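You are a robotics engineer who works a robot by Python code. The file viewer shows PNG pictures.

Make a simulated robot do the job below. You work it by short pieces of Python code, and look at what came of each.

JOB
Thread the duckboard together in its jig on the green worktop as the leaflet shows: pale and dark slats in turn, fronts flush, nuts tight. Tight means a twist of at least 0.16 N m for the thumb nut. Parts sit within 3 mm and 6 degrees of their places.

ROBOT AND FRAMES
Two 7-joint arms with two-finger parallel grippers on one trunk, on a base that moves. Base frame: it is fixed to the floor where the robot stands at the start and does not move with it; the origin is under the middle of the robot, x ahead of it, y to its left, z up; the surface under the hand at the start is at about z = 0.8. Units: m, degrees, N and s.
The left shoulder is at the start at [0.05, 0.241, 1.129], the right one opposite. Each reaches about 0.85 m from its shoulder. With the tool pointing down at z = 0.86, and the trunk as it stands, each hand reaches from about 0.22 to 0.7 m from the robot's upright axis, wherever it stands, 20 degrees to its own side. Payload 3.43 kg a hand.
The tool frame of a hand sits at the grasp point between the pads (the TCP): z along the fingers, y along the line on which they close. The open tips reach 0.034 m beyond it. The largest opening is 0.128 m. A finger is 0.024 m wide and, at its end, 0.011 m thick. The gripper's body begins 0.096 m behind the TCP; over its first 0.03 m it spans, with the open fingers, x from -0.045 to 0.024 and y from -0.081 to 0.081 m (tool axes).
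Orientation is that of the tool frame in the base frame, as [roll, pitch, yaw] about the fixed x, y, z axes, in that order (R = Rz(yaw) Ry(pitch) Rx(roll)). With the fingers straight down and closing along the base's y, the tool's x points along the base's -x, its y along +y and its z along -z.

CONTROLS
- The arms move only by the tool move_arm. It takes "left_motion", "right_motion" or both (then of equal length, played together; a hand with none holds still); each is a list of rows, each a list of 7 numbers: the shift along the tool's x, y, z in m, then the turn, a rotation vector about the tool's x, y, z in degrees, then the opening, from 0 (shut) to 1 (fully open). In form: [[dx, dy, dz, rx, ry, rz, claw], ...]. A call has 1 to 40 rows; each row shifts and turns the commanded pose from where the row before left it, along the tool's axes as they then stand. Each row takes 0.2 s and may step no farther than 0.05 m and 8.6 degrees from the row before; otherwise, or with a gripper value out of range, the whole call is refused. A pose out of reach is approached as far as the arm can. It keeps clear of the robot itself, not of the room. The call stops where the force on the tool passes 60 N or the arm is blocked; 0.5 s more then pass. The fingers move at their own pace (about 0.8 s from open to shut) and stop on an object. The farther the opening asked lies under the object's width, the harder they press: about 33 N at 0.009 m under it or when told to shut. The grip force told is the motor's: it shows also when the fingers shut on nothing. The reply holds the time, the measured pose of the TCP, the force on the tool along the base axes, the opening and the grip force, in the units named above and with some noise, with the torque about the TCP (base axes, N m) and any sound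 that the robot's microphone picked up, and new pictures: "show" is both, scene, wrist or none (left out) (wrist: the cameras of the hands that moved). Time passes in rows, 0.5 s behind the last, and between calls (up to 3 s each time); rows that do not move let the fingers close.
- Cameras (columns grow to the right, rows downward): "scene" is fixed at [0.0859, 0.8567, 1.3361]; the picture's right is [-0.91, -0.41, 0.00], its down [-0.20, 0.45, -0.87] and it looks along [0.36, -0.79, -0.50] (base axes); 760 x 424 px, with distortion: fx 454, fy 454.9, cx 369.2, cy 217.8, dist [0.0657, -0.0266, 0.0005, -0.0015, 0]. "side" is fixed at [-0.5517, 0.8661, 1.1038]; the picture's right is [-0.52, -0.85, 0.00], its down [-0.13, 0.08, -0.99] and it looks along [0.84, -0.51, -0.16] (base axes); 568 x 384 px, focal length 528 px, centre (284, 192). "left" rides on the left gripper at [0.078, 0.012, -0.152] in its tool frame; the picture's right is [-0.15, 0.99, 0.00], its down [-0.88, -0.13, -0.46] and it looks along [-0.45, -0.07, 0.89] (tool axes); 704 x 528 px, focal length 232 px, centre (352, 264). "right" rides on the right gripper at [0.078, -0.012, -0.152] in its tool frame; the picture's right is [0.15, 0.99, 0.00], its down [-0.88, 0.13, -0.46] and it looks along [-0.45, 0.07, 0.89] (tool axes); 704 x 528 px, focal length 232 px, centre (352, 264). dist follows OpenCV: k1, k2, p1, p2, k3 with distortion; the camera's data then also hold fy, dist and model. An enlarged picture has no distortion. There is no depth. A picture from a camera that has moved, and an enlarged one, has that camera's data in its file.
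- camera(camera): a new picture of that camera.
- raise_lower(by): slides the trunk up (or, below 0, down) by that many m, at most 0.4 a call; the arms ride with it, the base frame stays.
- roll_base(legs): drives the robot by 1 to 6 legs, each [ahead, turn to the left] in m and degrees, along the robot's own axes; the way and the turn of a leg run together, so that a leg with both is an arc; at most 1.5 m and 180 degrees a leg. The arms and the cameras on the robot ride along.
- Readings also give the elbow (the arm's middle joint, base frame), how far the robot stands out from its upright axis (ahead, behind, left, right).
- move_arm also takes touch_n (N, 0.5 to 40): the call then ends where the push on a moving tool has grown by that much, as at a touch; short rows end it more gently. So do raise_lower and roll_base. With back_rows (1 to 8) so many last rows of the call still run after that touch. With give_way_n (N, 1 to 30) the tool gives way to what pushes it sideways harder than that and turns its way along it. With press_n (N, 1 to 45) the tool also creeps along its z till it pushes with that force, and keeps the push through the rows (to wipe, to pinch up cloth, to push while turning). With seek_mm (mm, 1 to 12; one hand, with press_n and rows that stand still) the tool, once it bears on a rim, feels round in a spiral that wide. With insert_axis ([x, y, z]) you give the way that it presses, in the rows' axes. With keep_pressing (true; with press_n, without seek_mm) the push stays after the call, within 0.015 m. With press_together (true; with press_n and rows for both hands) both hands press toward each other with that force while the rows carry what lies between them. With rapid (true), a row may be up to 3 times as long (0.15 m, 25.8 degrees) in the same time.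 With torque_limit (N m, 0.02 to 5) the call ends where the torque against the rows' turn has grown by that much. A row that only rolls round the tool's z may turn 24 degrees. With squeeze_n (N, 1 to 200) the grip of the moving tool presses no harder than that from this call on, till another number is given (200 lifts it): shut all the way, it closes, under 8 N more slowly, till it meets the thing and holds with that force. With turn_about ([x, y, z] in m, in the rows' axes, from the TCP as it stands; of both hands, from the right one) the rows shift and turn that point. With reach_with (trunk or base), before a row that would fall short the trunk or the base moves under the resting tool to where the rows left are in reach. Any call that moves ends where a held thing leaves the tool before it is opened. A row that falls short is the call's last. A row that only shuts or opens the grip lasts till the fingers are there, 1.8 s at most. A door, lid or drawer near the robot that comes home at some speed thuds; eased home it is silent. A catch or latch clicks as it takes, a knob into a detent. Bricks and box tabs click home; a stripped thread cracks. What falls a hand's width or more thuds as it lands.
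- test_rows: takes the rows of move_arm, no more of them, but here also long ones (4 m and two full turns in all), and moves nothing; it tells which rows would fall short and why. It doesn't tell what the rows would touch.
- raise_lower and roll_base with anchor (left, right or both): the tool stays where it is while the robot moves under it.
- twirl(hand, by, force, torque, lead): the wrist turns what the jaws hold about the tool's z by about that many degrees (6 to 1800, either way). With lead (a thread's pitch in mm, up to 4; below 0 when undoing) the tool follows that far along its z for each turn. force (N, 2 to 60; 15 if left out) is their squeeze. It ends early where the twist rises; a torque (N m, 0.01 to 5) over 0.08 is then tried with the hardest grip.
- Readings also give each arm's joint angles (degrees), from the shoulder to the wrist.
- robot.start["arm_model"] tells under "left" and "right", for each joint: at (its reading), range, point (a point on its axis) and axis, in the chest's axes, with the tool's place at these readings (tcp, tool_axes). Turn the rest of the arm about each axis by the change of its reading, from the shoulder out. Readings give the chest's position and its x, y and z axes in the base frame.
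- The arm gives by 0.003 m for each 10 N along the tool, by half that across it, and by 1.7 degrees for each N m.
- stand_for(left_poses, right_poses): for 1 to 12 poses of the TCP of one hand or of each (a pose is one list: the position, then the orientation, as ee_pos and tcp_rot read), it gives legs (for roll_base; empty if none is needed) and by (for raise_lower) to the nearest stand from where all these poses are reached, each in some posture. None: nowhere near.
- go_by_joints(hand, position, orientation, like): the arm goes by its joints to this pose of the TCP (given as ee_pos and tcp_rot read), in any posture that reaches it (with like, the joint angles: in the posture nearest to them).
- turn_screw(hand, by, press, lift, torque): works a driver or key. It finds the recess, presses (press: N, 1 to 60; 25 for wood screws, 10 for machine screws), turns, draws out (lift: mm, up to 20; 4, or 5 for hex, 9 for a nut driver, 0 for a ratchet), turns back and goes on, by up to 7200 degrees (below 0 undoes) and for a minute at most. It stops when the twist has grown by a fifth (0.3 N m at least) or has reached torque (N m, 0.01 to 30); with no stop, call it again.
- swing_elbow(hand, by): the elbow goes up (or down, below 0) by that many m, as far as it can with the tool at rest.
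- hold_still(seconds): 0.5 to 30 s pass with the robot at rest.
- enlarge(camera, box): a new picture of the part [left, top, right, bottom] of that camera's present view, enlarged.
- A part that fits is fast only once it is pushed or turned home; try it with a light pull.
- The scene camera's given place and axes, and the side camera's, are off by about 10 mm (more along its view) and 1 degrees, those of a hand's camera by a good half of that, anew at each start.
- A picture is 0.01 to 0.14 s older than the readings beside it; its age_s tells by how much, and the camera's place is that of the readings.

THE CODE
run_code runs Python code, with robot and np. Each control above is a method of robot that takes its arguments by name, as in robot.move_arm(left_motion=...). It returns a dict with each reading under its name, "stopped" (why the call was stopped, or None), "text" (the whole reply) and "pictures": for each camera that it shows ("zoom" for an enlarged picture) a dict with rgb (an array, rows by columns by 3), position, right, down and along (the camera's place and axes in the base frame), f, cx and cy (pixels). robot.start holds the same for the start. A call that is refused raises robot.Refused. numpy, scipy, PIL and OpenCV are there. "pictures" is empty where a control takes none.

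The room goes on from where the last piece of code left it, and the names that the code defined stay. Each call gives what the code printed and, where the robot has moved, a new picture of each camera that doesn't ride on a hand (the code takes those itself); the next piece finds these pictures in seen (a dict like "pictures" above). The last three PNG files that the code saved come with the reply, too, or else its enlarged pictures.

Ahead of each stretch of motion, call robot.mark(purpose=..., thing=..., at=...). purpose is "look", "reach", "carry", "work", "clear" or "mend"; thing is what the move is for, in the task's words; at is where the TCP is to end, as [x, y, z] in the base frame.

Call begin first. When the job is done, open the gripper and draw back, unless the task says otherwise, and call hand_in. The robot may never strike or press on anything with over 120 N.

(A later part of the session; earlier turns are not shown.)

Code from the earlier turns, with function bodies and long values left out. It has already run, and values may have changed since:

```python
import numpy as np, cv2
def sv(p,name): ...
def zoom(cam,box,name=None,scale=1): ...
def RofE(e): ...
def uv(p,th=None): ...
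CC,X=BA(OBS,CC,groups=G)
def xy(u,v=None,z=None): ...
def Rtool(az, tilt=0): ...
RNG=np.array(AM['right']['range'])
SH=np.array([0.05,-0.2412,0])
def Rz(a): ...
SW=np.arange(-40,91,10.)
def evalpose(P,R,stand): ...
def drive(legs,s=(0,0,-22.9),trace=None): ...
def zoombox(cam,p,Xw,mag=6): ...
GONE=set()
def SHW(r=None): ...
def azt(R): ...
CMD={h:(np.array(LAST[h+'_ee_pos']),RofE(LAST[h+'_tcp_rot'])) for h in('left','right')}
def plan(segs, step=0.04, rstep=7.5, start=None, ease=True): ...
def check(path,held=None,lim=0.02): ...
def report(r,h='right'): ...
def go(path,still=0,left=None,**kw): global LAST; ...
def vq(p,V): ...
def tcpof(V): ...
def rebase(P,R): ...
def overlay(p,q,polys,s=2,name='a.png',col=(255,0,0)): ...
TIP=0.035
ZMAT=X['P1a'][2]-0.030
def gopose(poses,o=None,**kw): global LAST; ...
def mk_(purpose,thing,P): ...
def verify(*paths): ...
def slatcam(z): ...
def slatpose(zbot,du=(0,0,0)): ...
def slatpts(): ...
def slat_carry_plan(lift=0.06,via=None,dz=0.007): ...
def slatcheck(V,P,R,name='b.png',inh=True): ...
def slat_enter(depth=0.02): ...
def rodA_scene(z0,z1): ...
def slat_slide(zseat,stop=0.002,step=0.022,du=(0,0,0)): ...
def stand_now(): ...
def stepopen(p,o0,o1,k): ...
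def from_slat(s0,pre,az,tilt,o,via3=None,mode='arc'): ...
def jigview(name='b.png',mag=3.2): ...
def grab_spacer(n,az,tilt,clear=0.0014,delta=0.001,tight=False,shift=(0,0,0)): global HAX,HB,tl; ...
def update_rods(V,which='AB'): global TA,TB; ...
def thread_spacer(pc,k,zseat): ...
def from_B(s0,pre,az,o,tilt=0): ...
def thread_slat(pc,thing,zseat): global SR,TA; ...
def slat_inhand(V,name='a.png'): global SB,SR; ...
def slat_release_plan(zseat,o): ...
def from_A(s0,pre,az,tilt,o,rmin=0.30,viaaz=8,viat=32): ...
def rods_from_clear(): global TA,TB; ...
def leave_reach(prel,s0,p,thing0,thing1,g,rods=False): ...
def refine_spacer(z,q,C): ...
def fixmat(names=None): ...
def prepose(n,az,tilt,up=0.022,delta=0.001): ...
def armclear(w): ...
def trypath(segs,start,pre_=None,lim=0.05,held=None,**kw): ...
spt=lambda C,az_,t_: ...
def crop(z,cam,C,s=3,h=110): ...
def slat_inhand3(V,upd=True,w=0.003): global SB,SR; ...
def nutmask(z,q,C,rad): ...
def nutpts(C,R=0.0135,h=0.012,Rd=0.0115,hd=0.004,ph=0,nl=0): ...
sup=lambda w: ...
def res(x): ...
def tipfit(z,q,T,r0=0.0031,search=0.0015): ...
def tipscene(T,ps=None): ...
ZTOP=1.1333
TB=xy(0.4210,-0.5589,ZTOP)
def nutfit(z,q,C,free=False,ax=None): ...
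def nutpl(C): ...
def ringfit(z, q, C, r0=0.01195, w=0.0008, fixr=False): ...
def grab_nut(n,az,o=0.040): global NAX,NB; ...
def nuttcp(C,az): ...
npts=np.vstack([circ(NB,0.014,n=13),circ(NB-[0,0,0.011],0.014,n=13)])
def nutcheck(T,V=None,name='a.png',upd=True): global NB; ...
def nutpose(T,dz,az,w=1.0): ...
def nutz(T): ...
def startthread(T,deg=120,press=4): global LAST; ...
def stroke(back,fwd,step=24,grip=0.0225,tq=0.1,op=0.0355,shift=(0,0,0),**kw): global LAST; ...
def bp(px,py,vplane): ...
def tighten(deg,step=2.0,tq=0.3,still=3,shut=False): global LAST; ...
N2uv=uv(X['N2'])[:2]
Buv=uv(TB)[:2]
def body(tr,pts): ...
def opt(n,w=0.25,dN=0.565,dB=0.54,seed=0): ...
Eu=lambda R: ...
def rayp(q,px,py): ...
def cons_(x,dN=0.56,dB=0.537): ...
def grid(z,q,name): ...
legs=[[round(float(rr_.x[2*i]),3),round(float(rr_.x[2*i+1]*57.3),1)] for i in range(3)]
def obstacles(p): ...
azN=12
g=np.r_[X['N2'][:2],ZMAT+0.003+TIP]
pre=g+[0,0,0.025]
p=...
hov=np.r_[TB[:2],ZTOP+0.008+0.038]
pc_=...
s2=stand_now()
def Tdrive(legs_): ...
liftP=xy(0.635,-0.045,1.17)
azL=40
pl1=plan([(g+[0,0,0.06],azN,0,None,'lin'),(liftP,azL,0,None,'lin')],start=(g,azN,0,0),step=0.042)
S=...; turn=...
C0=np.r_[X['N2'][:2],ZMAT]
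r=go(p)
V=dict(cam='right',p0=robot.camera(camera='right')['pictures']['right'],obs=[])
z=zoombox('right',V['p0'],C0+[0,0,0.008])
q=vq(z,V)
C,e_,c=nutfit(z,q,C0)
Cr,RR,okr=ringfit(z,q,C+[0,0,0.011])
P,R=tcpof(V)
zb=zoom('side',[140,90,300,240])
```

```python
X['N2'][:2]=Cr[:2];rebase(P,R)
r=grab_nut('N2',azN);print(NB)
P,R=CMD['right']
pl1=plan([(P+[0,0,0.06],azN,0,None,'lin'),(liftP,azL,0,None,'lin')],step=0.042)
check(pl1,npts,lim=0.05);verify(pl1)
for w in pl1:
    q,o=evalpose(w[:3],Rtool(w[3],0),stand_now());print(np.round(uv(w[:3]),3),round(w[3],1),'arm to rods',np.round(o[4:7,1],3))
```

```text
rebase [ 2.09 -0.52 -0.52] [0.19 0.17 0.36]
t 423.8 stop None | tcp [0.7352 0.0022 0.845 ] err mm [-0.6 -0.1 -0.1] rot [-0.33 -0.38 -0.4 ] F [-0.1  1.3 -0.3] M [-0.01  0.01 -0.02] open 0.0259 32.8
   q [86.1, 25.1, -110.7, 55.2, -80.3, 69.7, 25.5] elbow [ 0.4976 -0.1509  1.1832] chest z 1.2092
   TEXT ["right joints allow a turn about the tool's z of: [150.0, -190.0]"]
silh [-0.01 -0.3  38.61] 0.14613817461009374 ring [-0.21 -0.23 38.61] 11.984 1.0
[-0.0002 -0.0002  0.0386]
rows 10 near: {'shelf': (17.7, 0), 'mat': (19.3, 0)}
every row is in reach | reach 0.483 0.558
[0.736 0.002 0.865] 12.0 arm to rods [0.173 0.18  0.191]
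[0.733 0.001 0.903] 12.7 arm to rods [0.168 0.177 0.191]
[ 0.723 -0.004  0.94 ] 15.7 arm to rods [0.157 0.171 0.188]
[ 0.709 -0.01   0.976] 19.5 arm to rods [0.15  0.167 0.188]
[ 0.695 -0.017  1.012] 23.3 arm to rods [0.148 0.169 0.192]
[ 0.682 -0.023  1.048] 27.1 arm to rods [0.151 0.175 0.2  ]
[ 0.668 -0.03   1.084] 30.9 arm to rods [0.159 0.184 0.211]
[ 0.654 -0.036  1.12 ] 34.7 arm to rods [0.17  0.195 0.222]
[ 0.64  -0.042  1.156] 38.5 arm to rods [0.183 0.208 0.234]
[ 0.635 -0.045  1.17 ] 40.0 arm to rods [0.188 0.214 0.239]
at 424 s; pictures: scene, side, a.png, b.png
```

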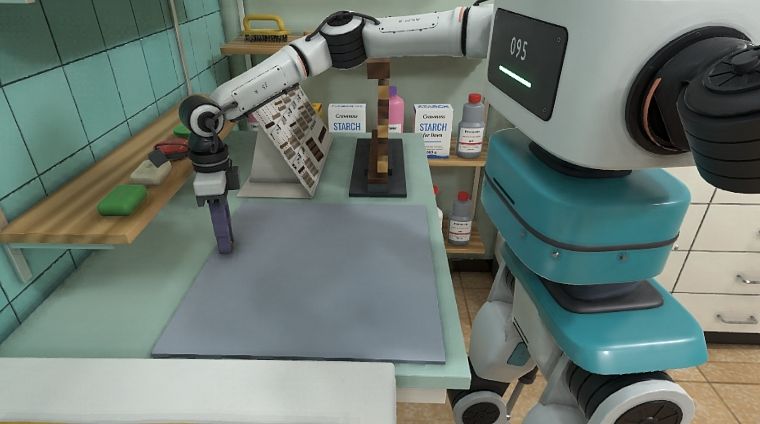

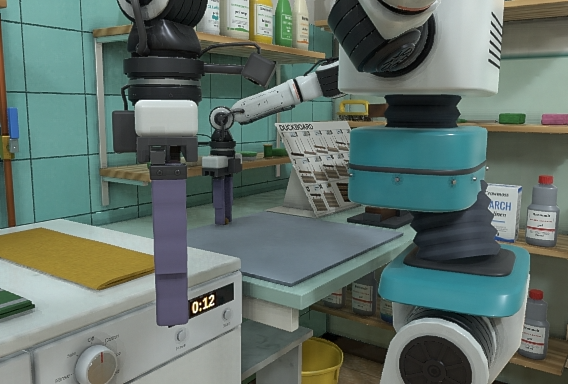

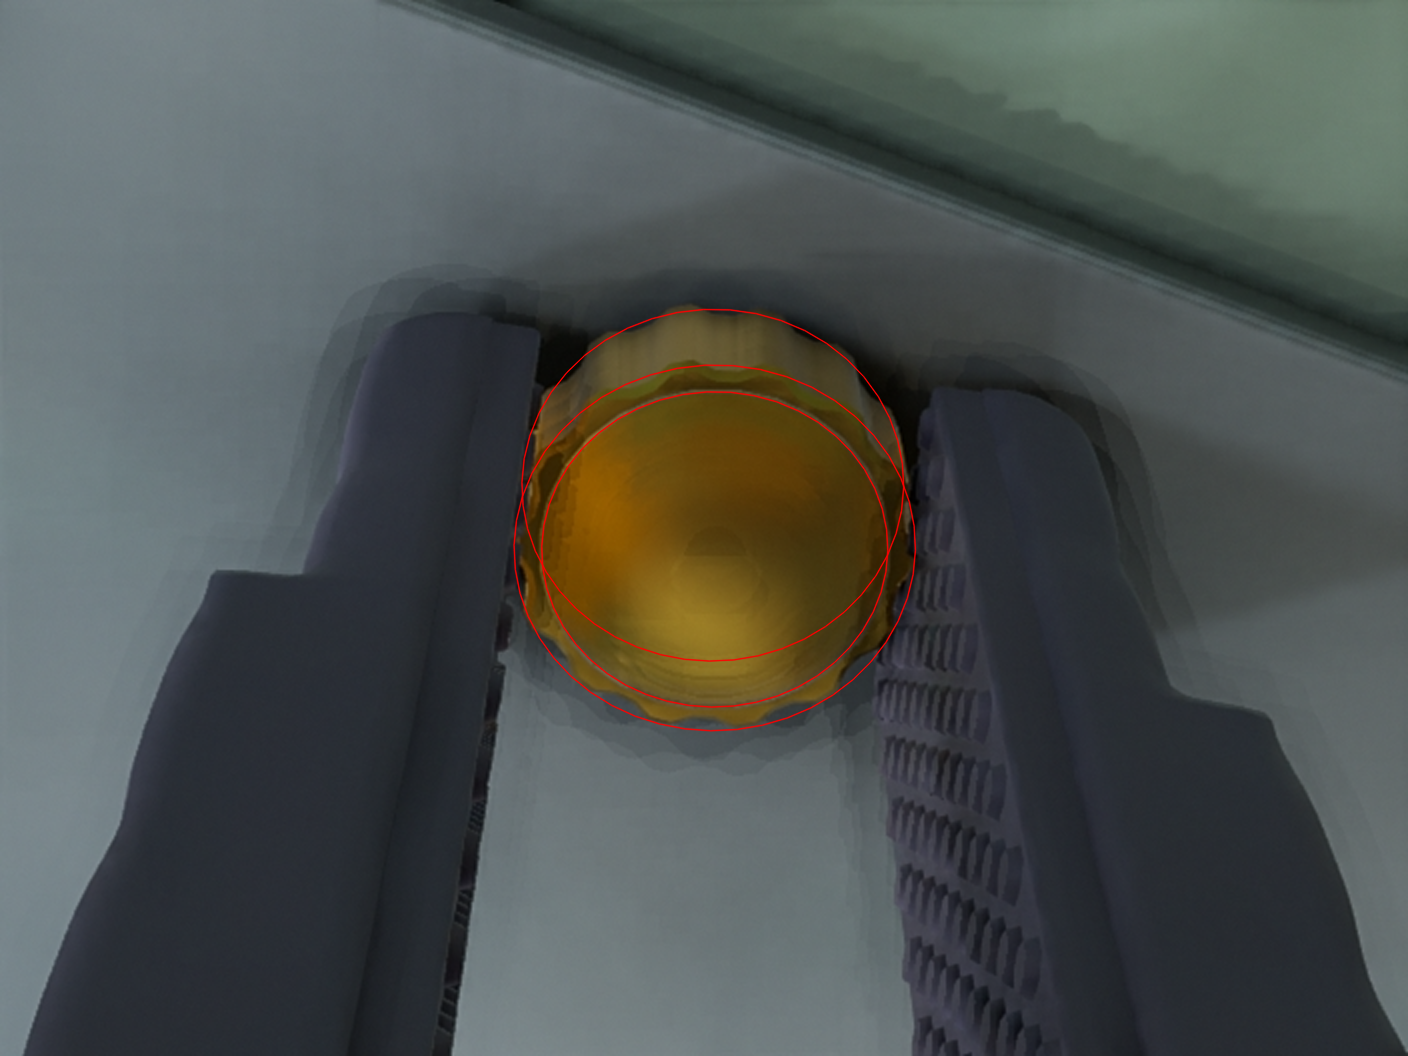

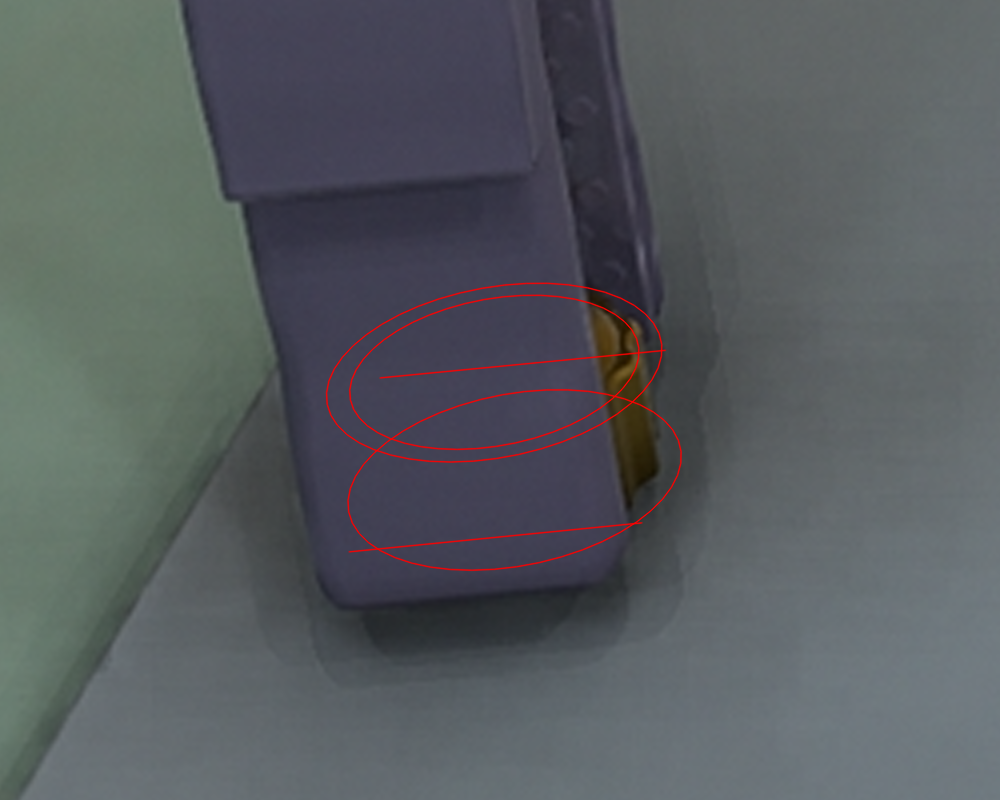

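```python
NB=NB*[1,1,0]+[0,0,0.0382]
mk_('carry','thumb nut',nuttcp(TB-[0,0,0.0055],85))
r=go(pl1);assert r['stopped'] is None and r['right_opening']>0.024
assert uv(r['right_elbow'])[2]>1.26
r=robot.roll_base(legs=[[0.024,-17]]);LAST=r
CMD['right']=(np.array(r['right_ee_pos']),RofE(r['right_tcp_rot']));report(r);print(stand_now(),np.linalg.norm(uv(SHW())[:2]-Buv));assert r['stopped'] is None
hov=nuttcp(TB+[0,0,0.008],85)
pc=plan([(xy(0.515,-0.37,1.194),55,0,None,'lin'),(hov+[0,0,0.014],85,0,None,'lin'),(hov,85,0,None,'lin',0,0.4)])
check(pc,npts,lim=0.05);assert verify(pc)
r=go(pc,still=1)
V,P,R,C=nutcheck(TB);rebase(P,R);sv(V['p0'],'b.png');tipscene(TB)
```

```text
t 426.3 stop None | tcp [ 0.6335 -0.0414  1.1718] err mm [-1.5  3.6  1.8] rot [-0.29 -0.11 -0.5 ] F [ 0.4  0.3 -0.6] M [ 0.01 -0.02  0.03] open 0.0259 33.0
   q [122.6, 43.5, -102.3, 83.7, -68.1, 103.2, 8.8] elbow [ 0.4253 -0.248   1.3316] chest z 1.2082
   TEXT ["right joints allow a turn about the tool's z of: [170.0, -180.0]"]
t 427.9 stop None | tcp [ 0.5781 -0.1844  1.171 ] err mm [0. 0. 0.] rot [0. 0. 0.] F [-0.3 -0.2 -0.1] M [ 0.01 -0.02 -0.02] open 0.0259 33.2
   q [122.5, 43.4, -102.2, 83.6, -68.1, 103.2, 8.9] elbow [ 0.3187 -0.322   1.3332] chest z 1.2083
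(np.float64(0.13692517516529049), np.float64(0.1542785351432743), -8.799999999999999, np.float64(1.2083)) 0.5403634753533123
rows 13 near: {'Wtop': (18.8, 12), 'stack': (20.3, 12), 'rB': (12.6, 12)}
every row is in reach | reach 0.481 0.58
t 431.1 stop None | tcp [ 0.4202 -0.5579  1.1802] err mm [-1.   0.8  0.7] rot [-0.18  0.22 -0.2 ] F [ 0.   0.1 -0.8] M [-0.01 -0.02 -0.01] open 0.0259 33.1
   q [134.6, 67.9, -114.1, 46.0, -91.5, 113.7, -119.4] elbow [ 0.2042 -0.3857  1.2954] chest z 1.2085
   TEXT ["right joints allow a turn about the tool's z of: [290.0, -50.0]"]
locate n 13 [-0.35 -0.2   0.15] [ 0.039 -0.066  0.048] rms 0.69
in hand [ 0.05 -0.16 38.2 ] ring r 11.964 1.0 | nut - tip [-0.47  1.54  8.37] tool axis - tip [-0.31  1.47] axis [0.66 0.28] tool [0.12 0.06]
rebase [-0.48  1.32  0.37] [-0.06  0.12 -0.13]
scene 1.1258 1.1313 off 0.25 dir [ 1.     -0.0016  0.    ] w 7.54 q 5.9
at 431 s; pictures: scene, side, a.png, b.png
```

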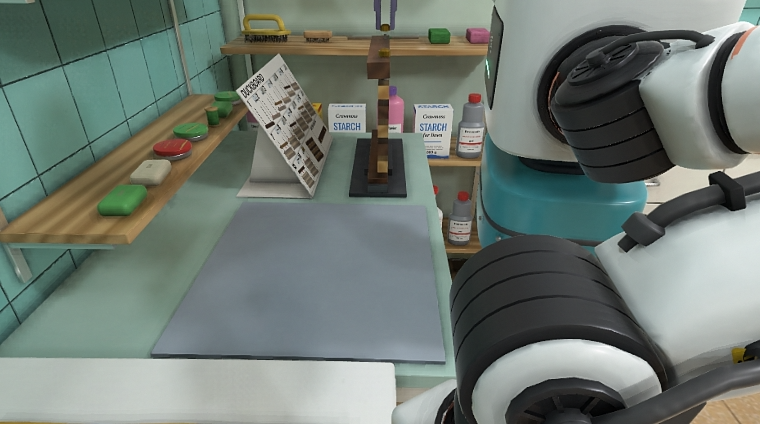

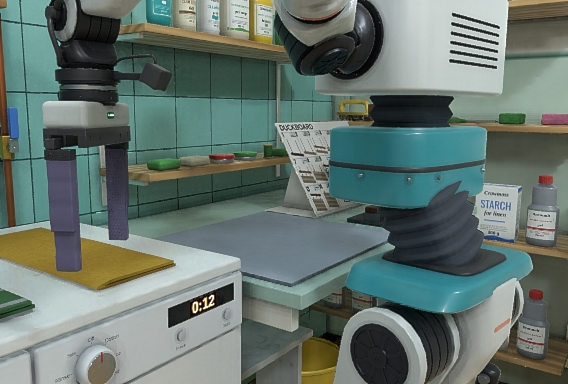

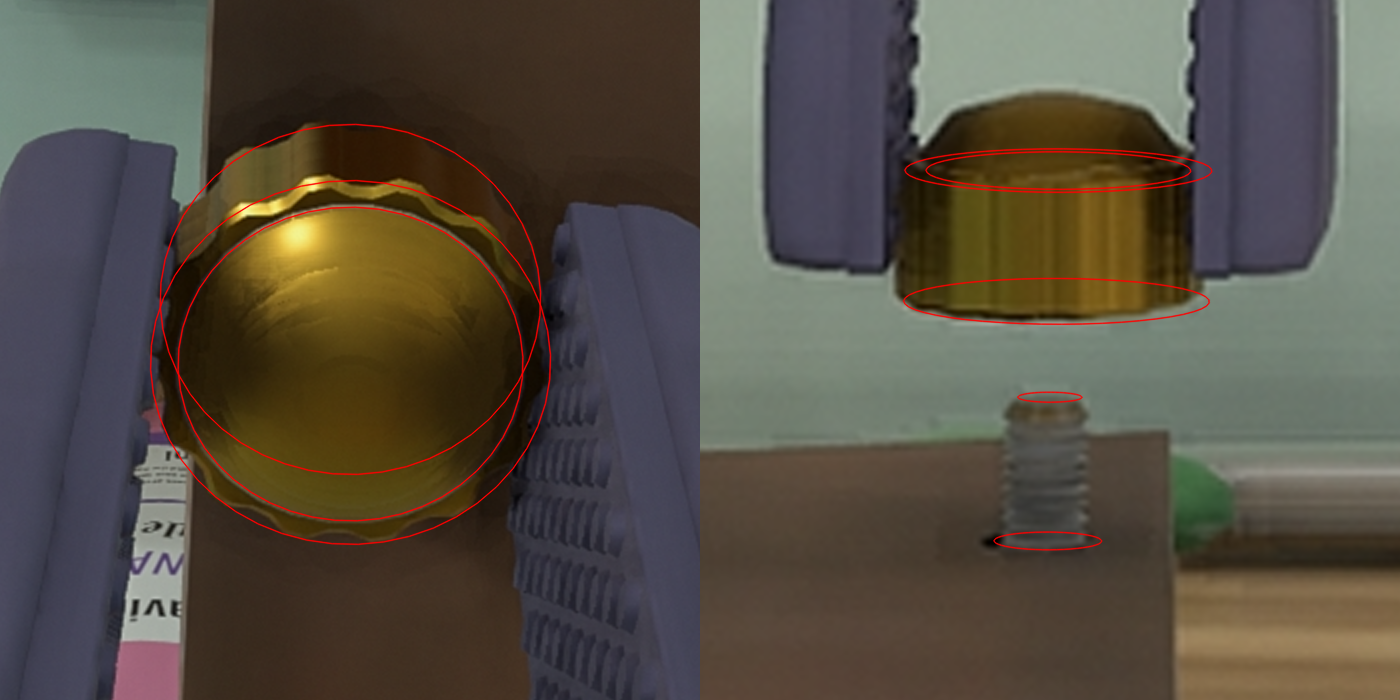

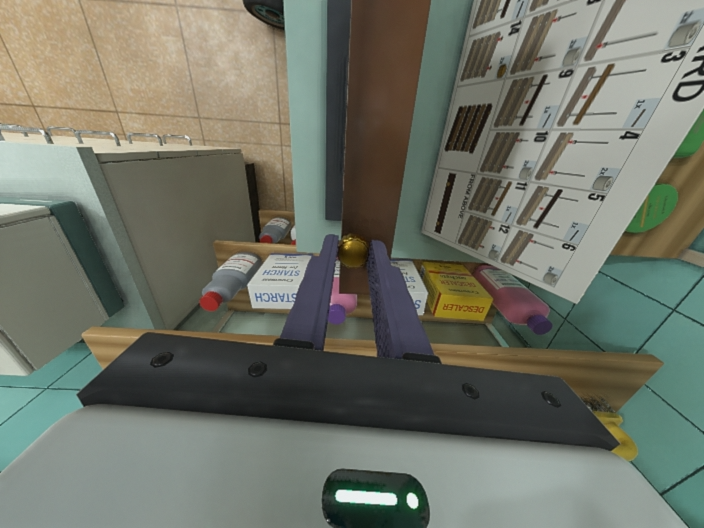

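```python
TBn=TB+xy(-0.0004,0.0001,0)
r=gopose([nutpose(TBn,dz,85) for dz in [0.005,0.0025]+list(np.arange(0.001,-0.0076,-0.001))],touch_n=4)
V,P,R,C=nutcheck(TB);rebase(P,R)
```

```text
t 433.7 stop None | tcp [ 0.4197 -0.5594  1.1657] err mm [-1.1 -0.5  1.2] rot [0.21 0.08 0.3 ] F [-0.2  1.5 -0.7] M [ 0.01 -0.03 -0.01] open 0.0259 33.2
   q [133.2, 69.3, -114.0, 47.1, -91.1, 112.2, -119.6] elbow [ 0.2005 -0.3882  1.2893] chest z 1.2093
   TEXT ["right joints allow a turn about the tool's z of: [290.0, -50.0]"]
locate n 13 [-1.14  0.88  0.3 ] [ 0.071 -0.137  0.014] rms 0.7
in hand [ 0.15 -0.23 38.2 ] ring r 11.939 1.0 | nut - tip [-0.25 -0.71 -5.84] tool axis - tip [-0.03 -0.88] axis [0.59 0.06] tool [ 0.05 -0.16]
rebase [ 0.24 -1.02  1.16] [0.16 0.05 0.35]
at 434 s; pictures: scene, side, a.png
```

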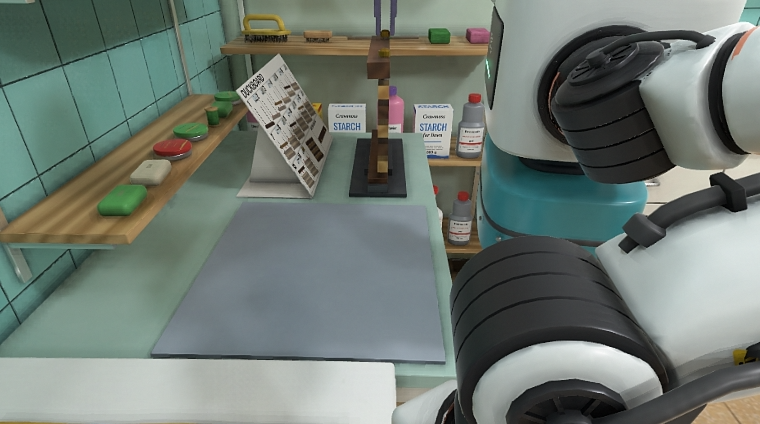

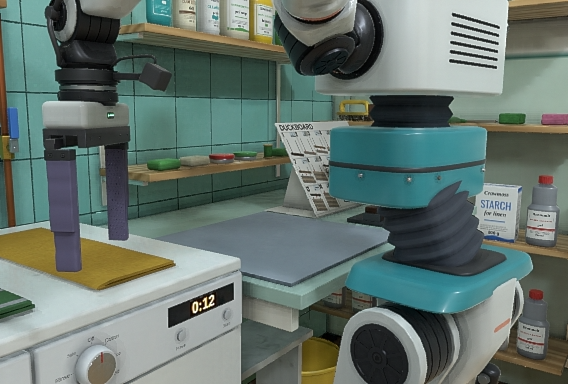

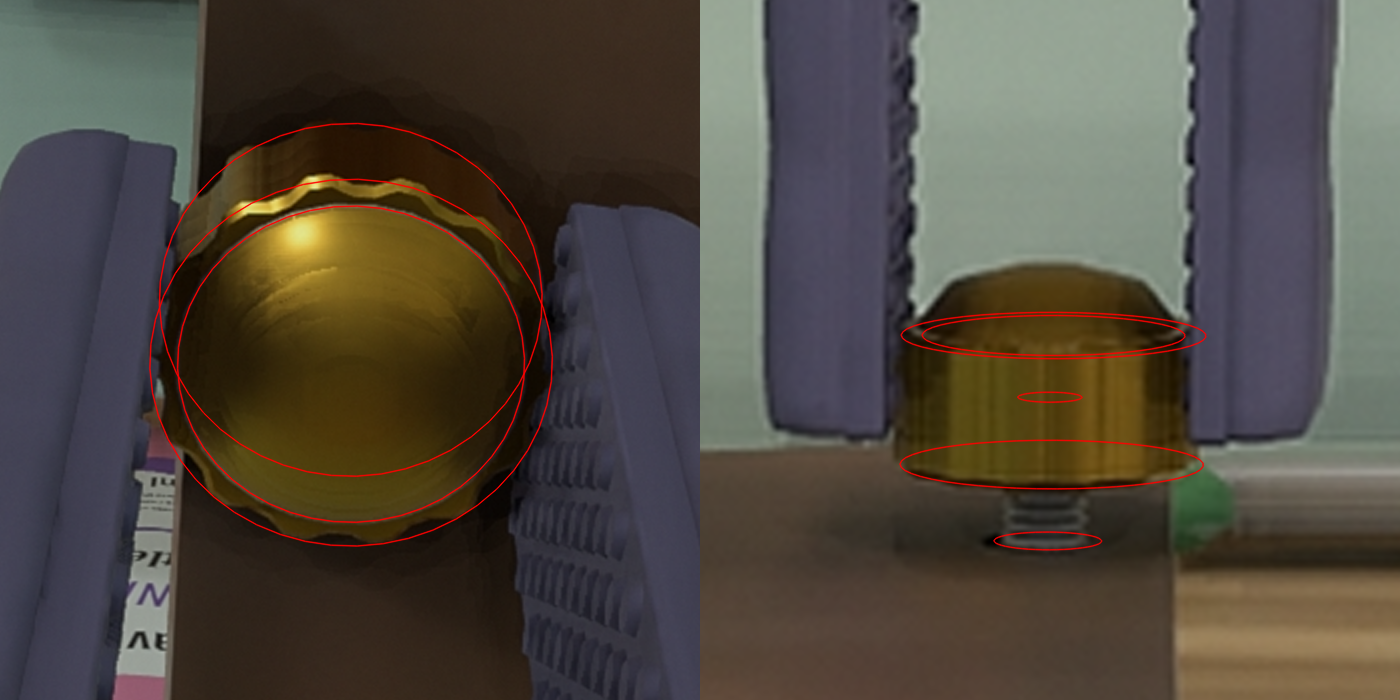

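```python
mk_('work','thumb nut',np.r_[TB[:2],1.1228+NB[2]])
r=startthread(TB+xy(-0.0003,-0.0001,0),deg=240,press=3)
V,P,R,C=nutcheck(TB);rebase(P,R)
```

```text
t 437.8 stop None | tcp [ 0.4201 -0.5599  1.1658] err mm [0. 0. 0.] rot [0. 0. 0.] F [0.2 2.6 1.6] M [ 0.02 -0.02  0.03] open 0.0259 32.6
   q [125.4, 70.6, -100.1, 47.9, -97.5, 114.9, 120.8] elbow [ 0.2074 -0.3866  1.2776] chest z 1.2093
   TEXT ["right joints allow a turn about the tool's z of: [50.0, -290.0]"]
az (np.float64(205.09965093450404), np.float64(-0.20000060922741622))
locate n 3 [0.33 0.34 0.31] [ 0.045 -0.044  0.014] rms 0.21
in hand [ 0.21 -0.21 38.2 ] ring r 11.948 1.0 | nut - tip [-0.18 -0.08 -6.54] tool axis - tip [-0.08  0.2 ] axis [-0.68  0.36] tool [-0.22  0.01]
rebase [ 0.64  1.22 -0.84] [-0.    0.01  0.06]
at 438 s; pictures: scene, side, a.png
```

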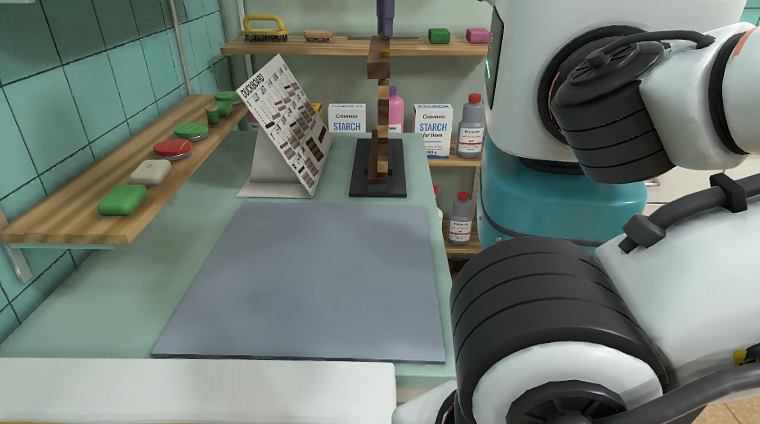

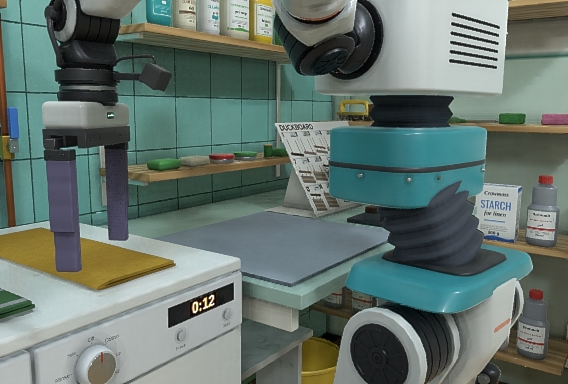

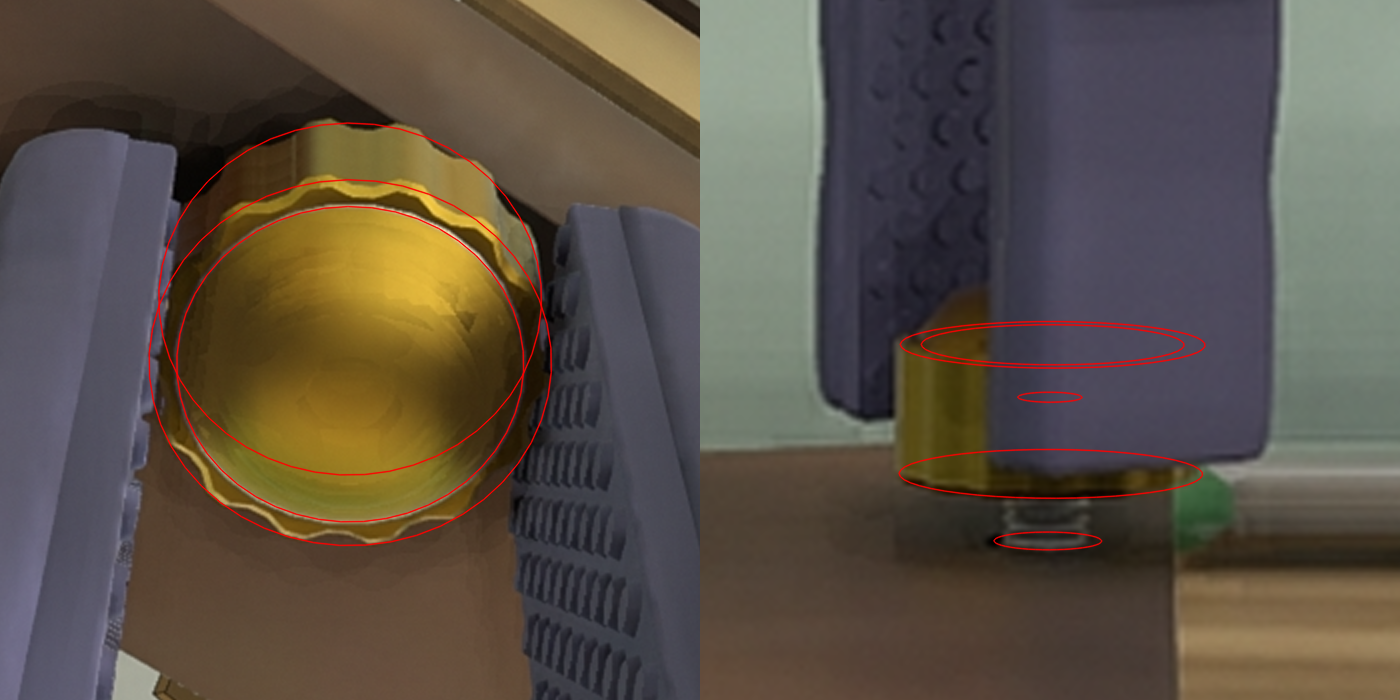

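```python
for k in range(4):
    r=stroke(252 if k==0 else 264,264,shift=xy(0,0.0005,0.0002) if k==0 else (0,0,0))
    if r['stopped']: break
V,P,R,C=nutcheck(TB,upd=False)
```

```text
t 444.5 stop None | tcp [ 0.4206 -0.5587  1.1623] err mm [0. 0. 0.] rot [0. 0. 0.] F [ 0.5 -2.2  2.5] M [0.03 0.01 0.04] open 0.0265 12.6
   q [126.1, 70.5, -101.3, 48.1, -97.0, 114.7, 132.8] elbow [ 0.2057 -0.3905  1.2754] chest z 1.2068
   TEXT ["right joints allow a turn about the tool's z of: [40.0, -300.0]"]
   az 193.2
t 451.0 stop None | tcp [ 0.4214 -0.5598  1.1613] err mm [0. 0. 0.] rot [0. 0. 0.] F [ 0.  -1.   1.3] M [ 0.02 -0.02  0.05] open 0.0254 9.7
   q [125.6, 70.9, -100.9, 48.6, -97.1, 114.5, 133.1] elbow [ 0.203  -0.3888  1.2731] chest z 1.2081
   TEXT ["right joints allow a turn about the tool's z of: [40.0, -300.0]"]
   az 193.2
t 457.1 stop None | tcp [ 0.4208 -0.5586  1.1595] err mm [0. 0. 0.] rot [0. 0. 0.] F [ 0.4  3.4 -0.3] M [ 0.01 -0.08  0.02] open 0.0259 12.1
   q [126.2, 70.8, -102.1, 48.2, -96.4, 114.2, 133.3] elbow [ 0.203  -0.3888  1.2731] chest z 1.2075
   TEXT ["right joints allow a turn about the tool's z of: [40.0, -300.0]"]
   az 192.8
t 463.3 stop None | tcp [ 0.4206 -0.5591  1.1591] err mm [0. 0. 0.] rot [0. 0. 0.] F [0.3 0.4 0.5] M [0.03 0.02 0.07] open 0.0264 13.2
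   q [124.9, 71.5, -100.1, 49.4, -97.3, 114.3, 133.6] elbow [ 0.2028 -0.3914  1.2745] chest z 1.2087
   TEXT ["right joints allow a turn about the tool's z of: [40.0, -300.0]"]
   az 192.9
locate n 2 [ 0.69 -0.14  0.37] [ 0.017 -0.054 -0.026] rms 0.18
in hand [-0.17 -0.52 38.2 ] ring r 12.246 0.375 | nut - tip [ -0.02  -0.18 -12.64] tool axis - tip [-0.31  0.29] axis [-0.48  0.59] tool [-0.11  0.14]
at 463 s; pictures: scene, side, a.png
```

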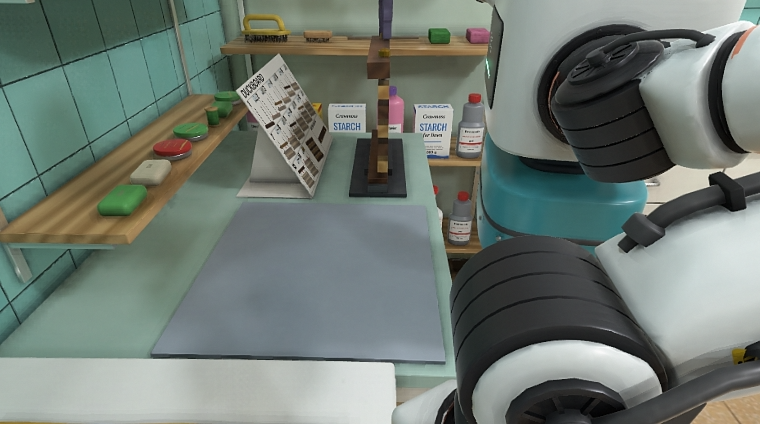

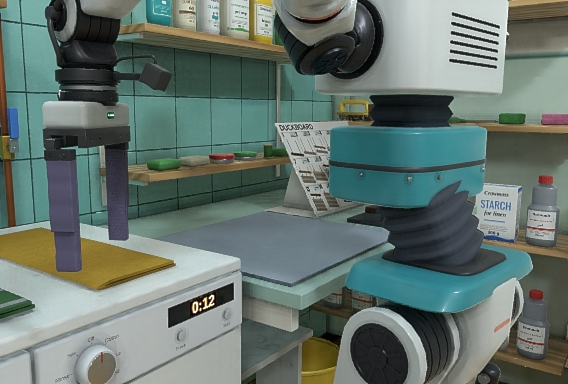

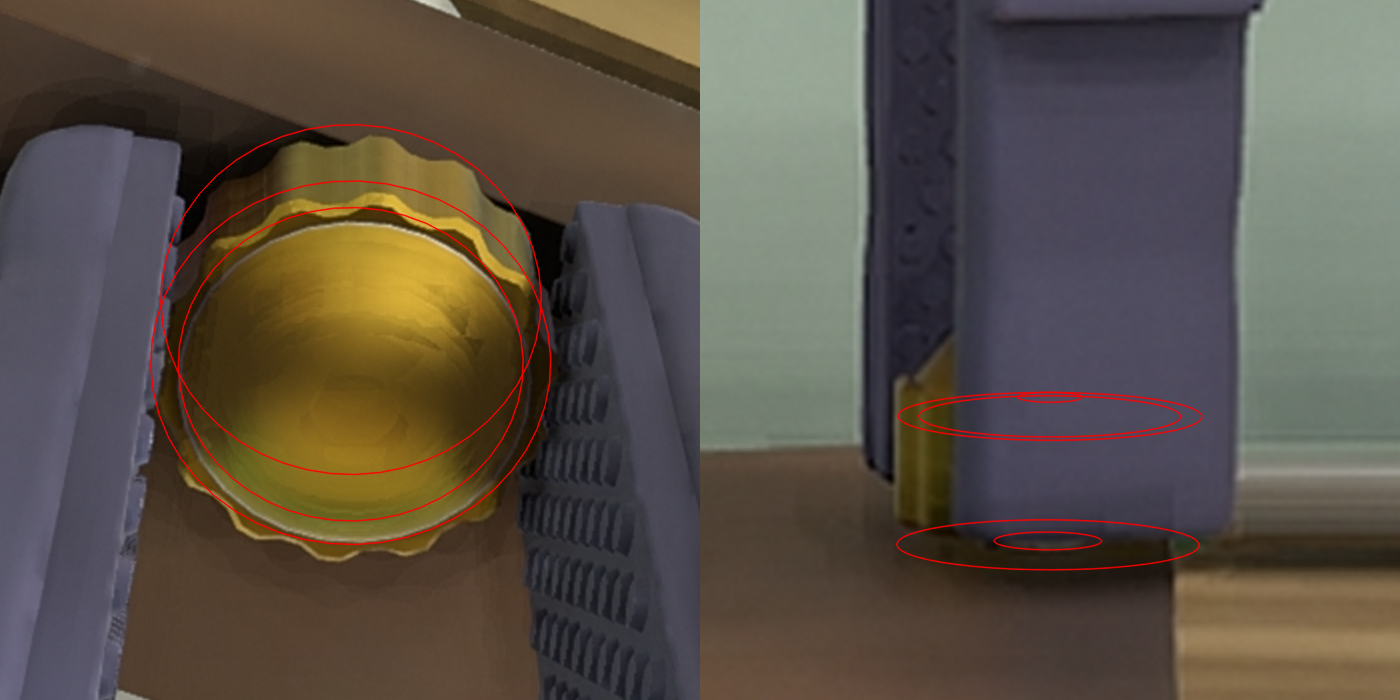

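```python
r=tighten(8,tq=0.25,shut=True,still=1)
```

```text
t 465.1 stop None | tcp [ 0.4206 -0.5591  1.1591] err mm [0. 0. 0.] rot [0. 0. 0.] F [-0.1 -1.  -0.1] M [-0.01  0.    0.02] open 0.0261 31.7
   q [124.6, 71.5, -99.6, 49.4, -97.5, 114.4, 141.4] elbow [ 0.2028 -0.3914  1.2745] chest z 1.2087
   TEXT ["right joints allow a turn about the tool's z of: [30.0, -310.0]"]
   az 185.1 Mz 0.02
at 465 s; pictures: scene, side
```

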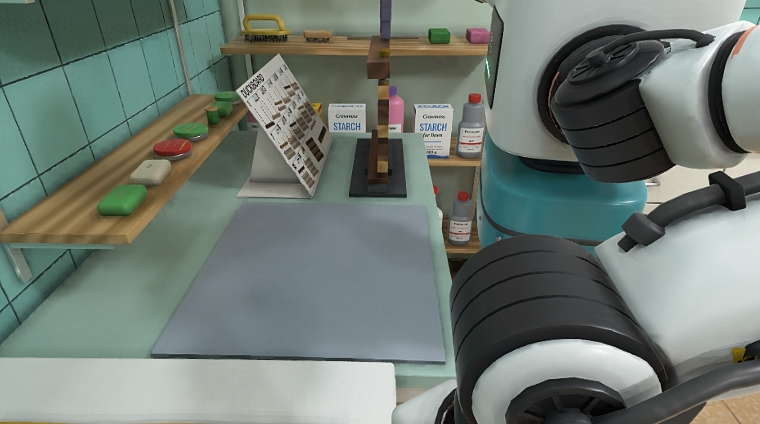

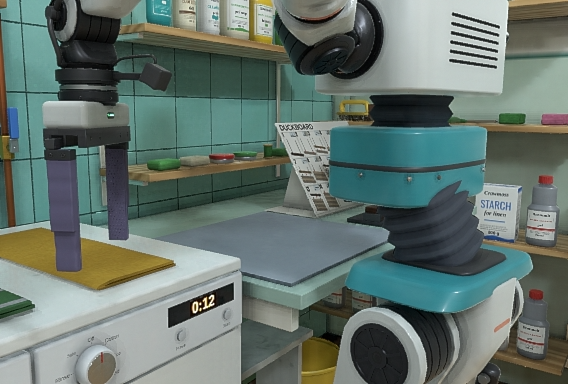

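```python
r=stroke(250,240,step=12,shift=[0,0,0.0018],tq=0.1)
V,P,R,C=nutcheck(TB,upd=False)
```

```text
t 471.5 stop stopped in row 26 (right hand): the torque grew by the amount asked; the commanded pose is now the measured one | tcp [ 0.4199 -0.5595  1.1613] err mm [0. 0. 0.] rot [0. 0. 0.] F [-0.2 -0.2  0.6] M [ 0.06  0.01 -0.04] open 0.0261 11.9
   q [125.6, 70.7, -100.6, 48.4, -97.4, 114.8, 10.9] elbow [ 0.2044 -0.3909  1.2728] chest z 1.2055
   TEXT ["right joints allow a turn about the tool's z of: [160.0, -180.0]", 'stopped in row 26 (right hand): the torque grew by the amount asked; the commanded pose is now the measured one']
   az -44.8
locate n 12 [ 0.08 -0.22  0.52] [ 0.011 -0.149  0.085] rms 0.75
in hand [-0.87 -0.21 38.2 ] ring r 11.967 1.0 | nut - tip [ -0.71  -0.16 -11.02] tool axis - tip [-0.24 -0.92] axis [-0.32 -0.52] tool [-0.15  0.04]
at 471 s; pictures: scene, side, a.png
```

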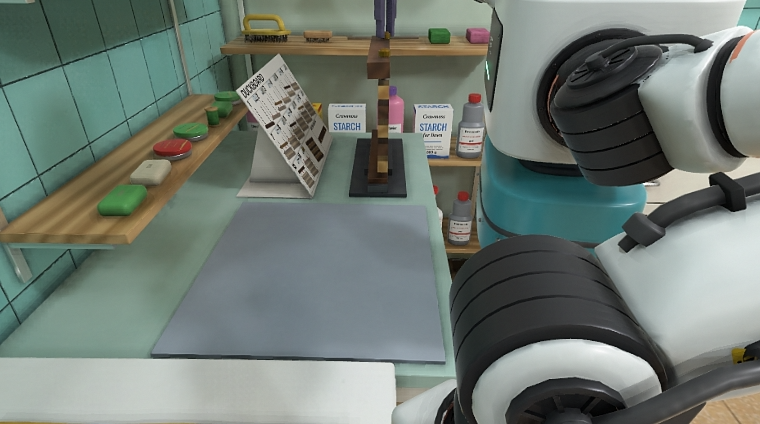

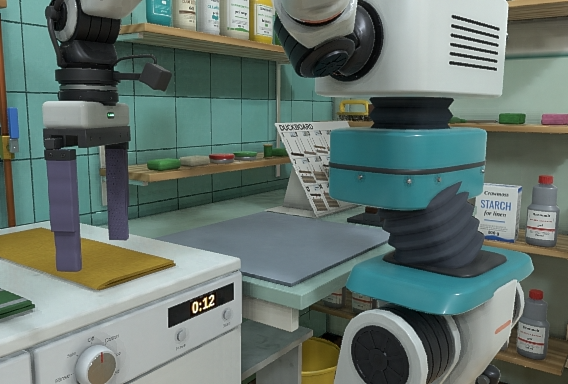

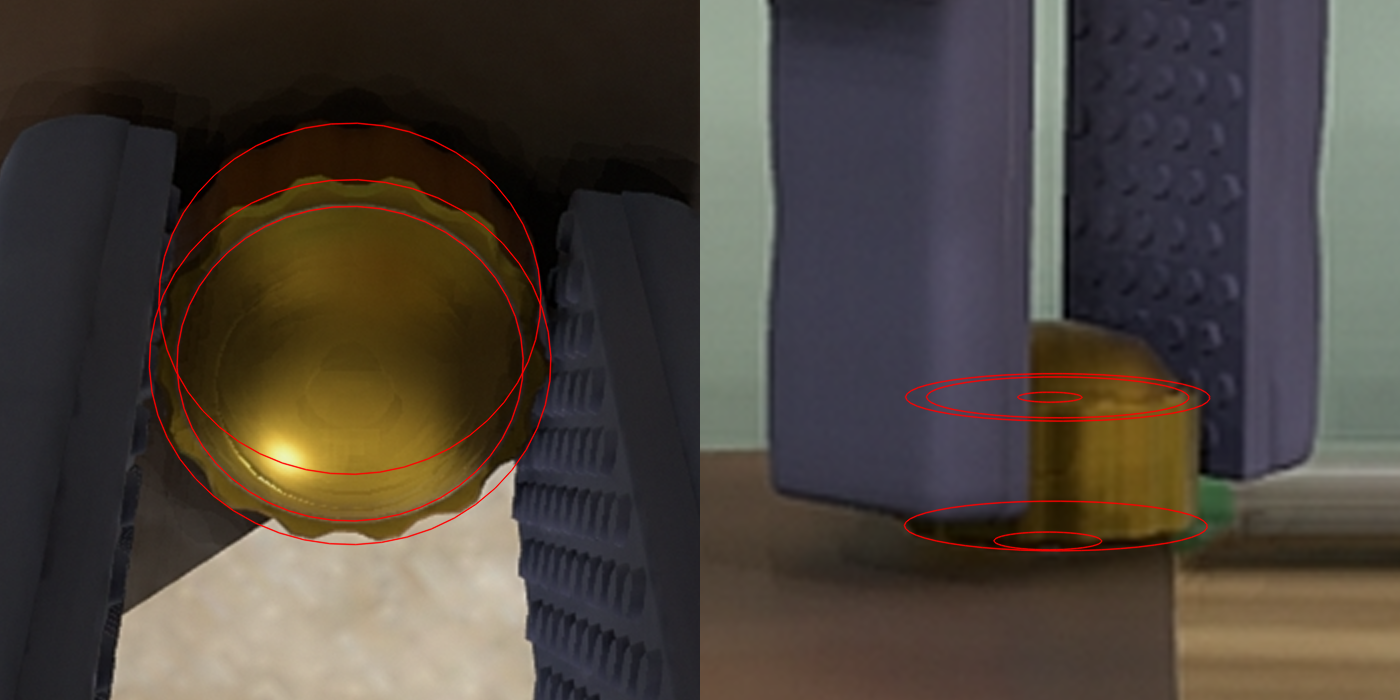

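```python
r=tighten(10,tq=0.36,shut=True,still=2)
```

```text
t 474.1 stop None | tcp [ 0.42   -0.5597  1.1613] err mm [0. 0. 0.] rot [0. 0. 0.] F [ 0.6 -0.8  0.6] M [-0.03 -0.05  0.04] open 0.025 30.9
   q [125.3, 70.6, -100.0, 48.2, -97.6, 115.0, 20.4] elbow [ 0.2031 -0.3874  1.2743] chest z 1.2054
   TEXT ["right joints allow a turn about the tool's z of: [150.0, -190.0]"]
   az -54.3 Mz 0.04
at 474 s; pictures: scene, side
```

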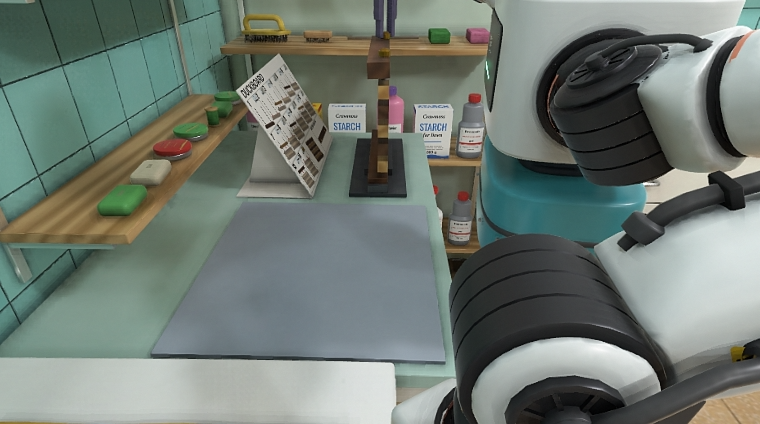

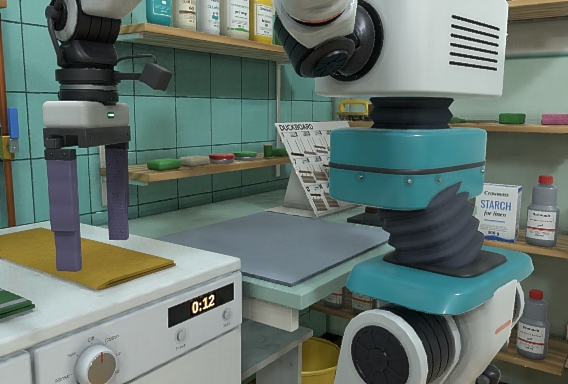

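```python
r=tighten(72,step=2.0,tq=0.18,still=0)
V,P,R,C=nutcheck(TB,upd=False)
```

```text
t 477.5 stop stopped in row 8 (right hand): the torque grew by the amount asked; the commanded pose is now the measured one | tcp [ 0.4197 -0.5591  1.1615] err mm [0. 0. 0.] rot [0. 0. 0.] F [-0.1 -0.3  0. ] M [-0.    0.04 -0.2 ] open 0.0252 29.3
   q [124.6, 70.6, -99.1, 48.2, -98.1, 115.2, 34.8] elbow [ 0.2037 -0.3892  1.2722] chest z 1.2055
   TEXT ["right joints allow a turn about the tool's z of: [130.0, -200.0]", 'stopped in row 8 (right hand): the torque grew by the amount asked; the commanded pose is now the measured one']
   az -68.7 Mz -0.2
locate n 16 [ 0.21  0.17 -0.4 ] [-0.068 -0.062  0.106] rms 0.85
in hand [-0.27 -0.24 38.2 ] ring r 11.971 0.9916666666666667 | nut - tip [ -0.38  -0.23 -10.75] tool axis - tip [-0.51 -0.57] axis [-0.31 -0.42] tool [0.07 0.02]
at 477 s; pictures: scene, side, a.png
```

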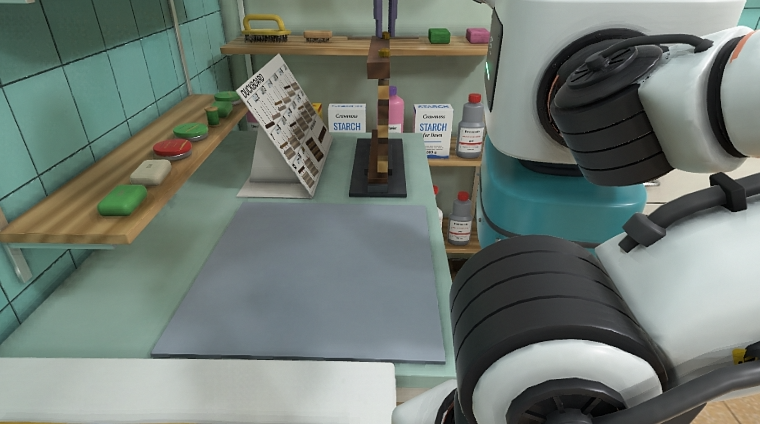

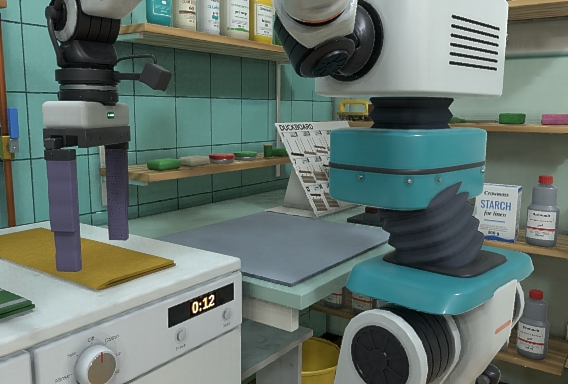

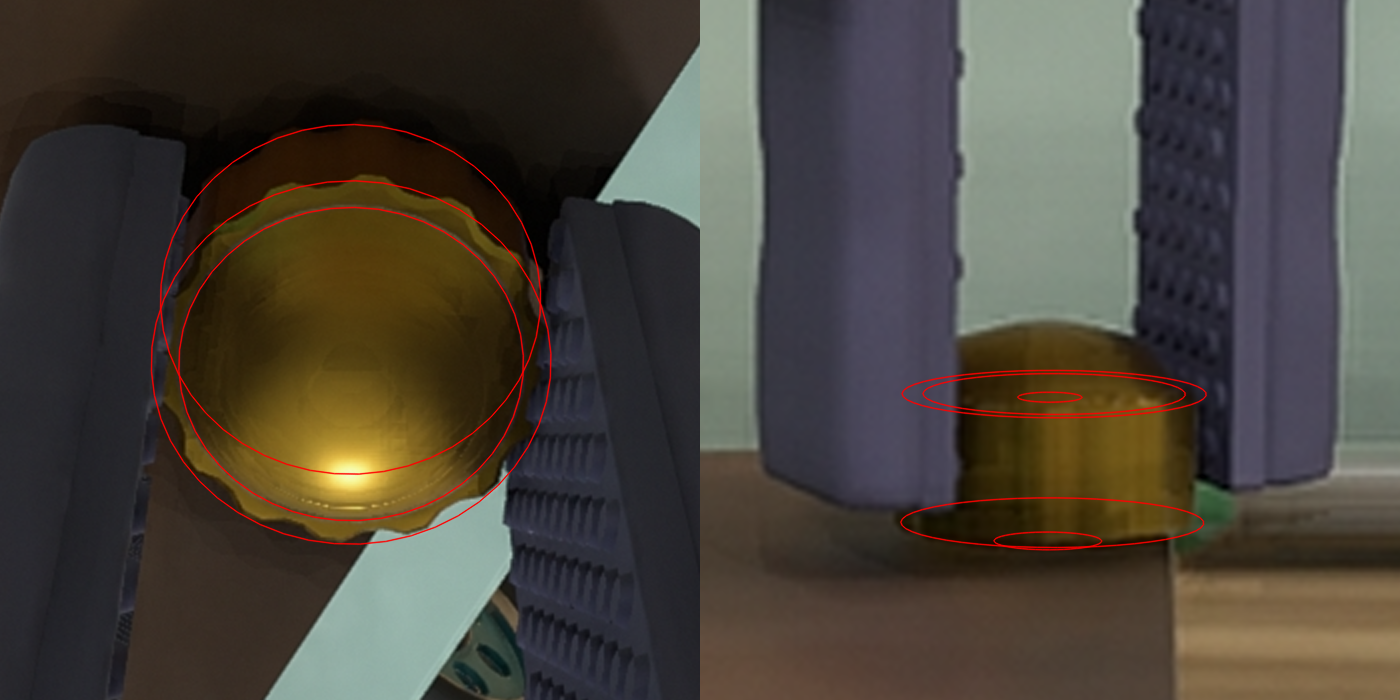

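```python
r=tighten(2.0,step=1.0,tq=0.7,still=2)
```

```text
t 478.8 stop None | tcp [ 0.4197 -0.5591  1.1615] err mm [0. 0. 0.] rot [0. 0. 0.] F [-0.4 -1.4  2.7] M [0.01 0.03 0.22] open 0.0252 30.1
   q [124.6, 70.7, -99.0, 48.3, -98.2, 115.2, 36.1] elbow [ 0.2037 -0.3892  1.2722] chest z 1.2055
   TEXT ["right joints allow a turn about the tool's z of: [130.0, -210.0]"]
   az -69.9 Mz 0.22
at 479 s; pictures: scene, side
```

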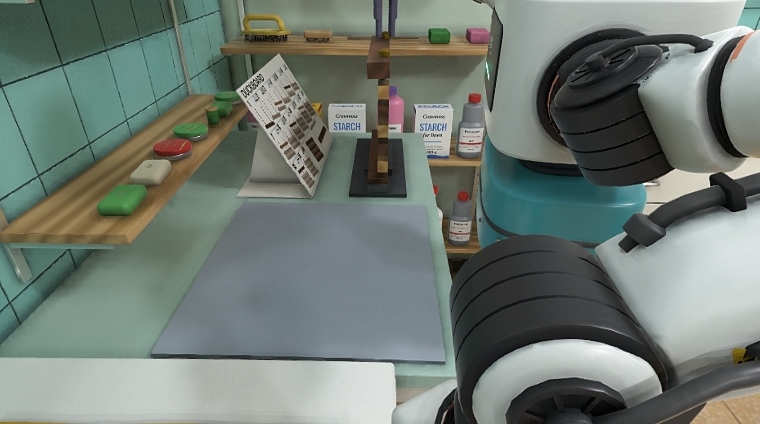

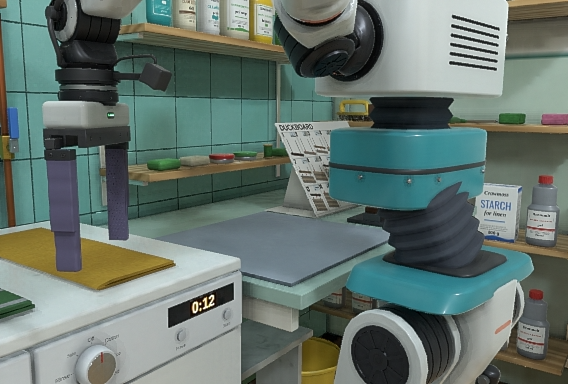

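```python
r=tighten(3.0,step=1.0,tq=0.3,still=2)
```

```text
t 479.9 stop None | tcp [ 0.4197 -0.559   1.1615] err mm [0. 0. 0.] rot [0. 0. 0.] F [ 0.9 -1.8  2.6] M [-0.    0.02  0.27] open 0.0252 29.0
   q [124.5, 70.8, -98.8, 48.6, -98.3, 115.2, 39.0] elbow [ 0.206  -0.3896  1.2712] chest z 1.2055
   TEXT ["right joints allow a turn about the tool's z of: [130.0, -210.0]"]
   az -72.8 Mz 0.27
at 480 s; pictures: scene, side
```

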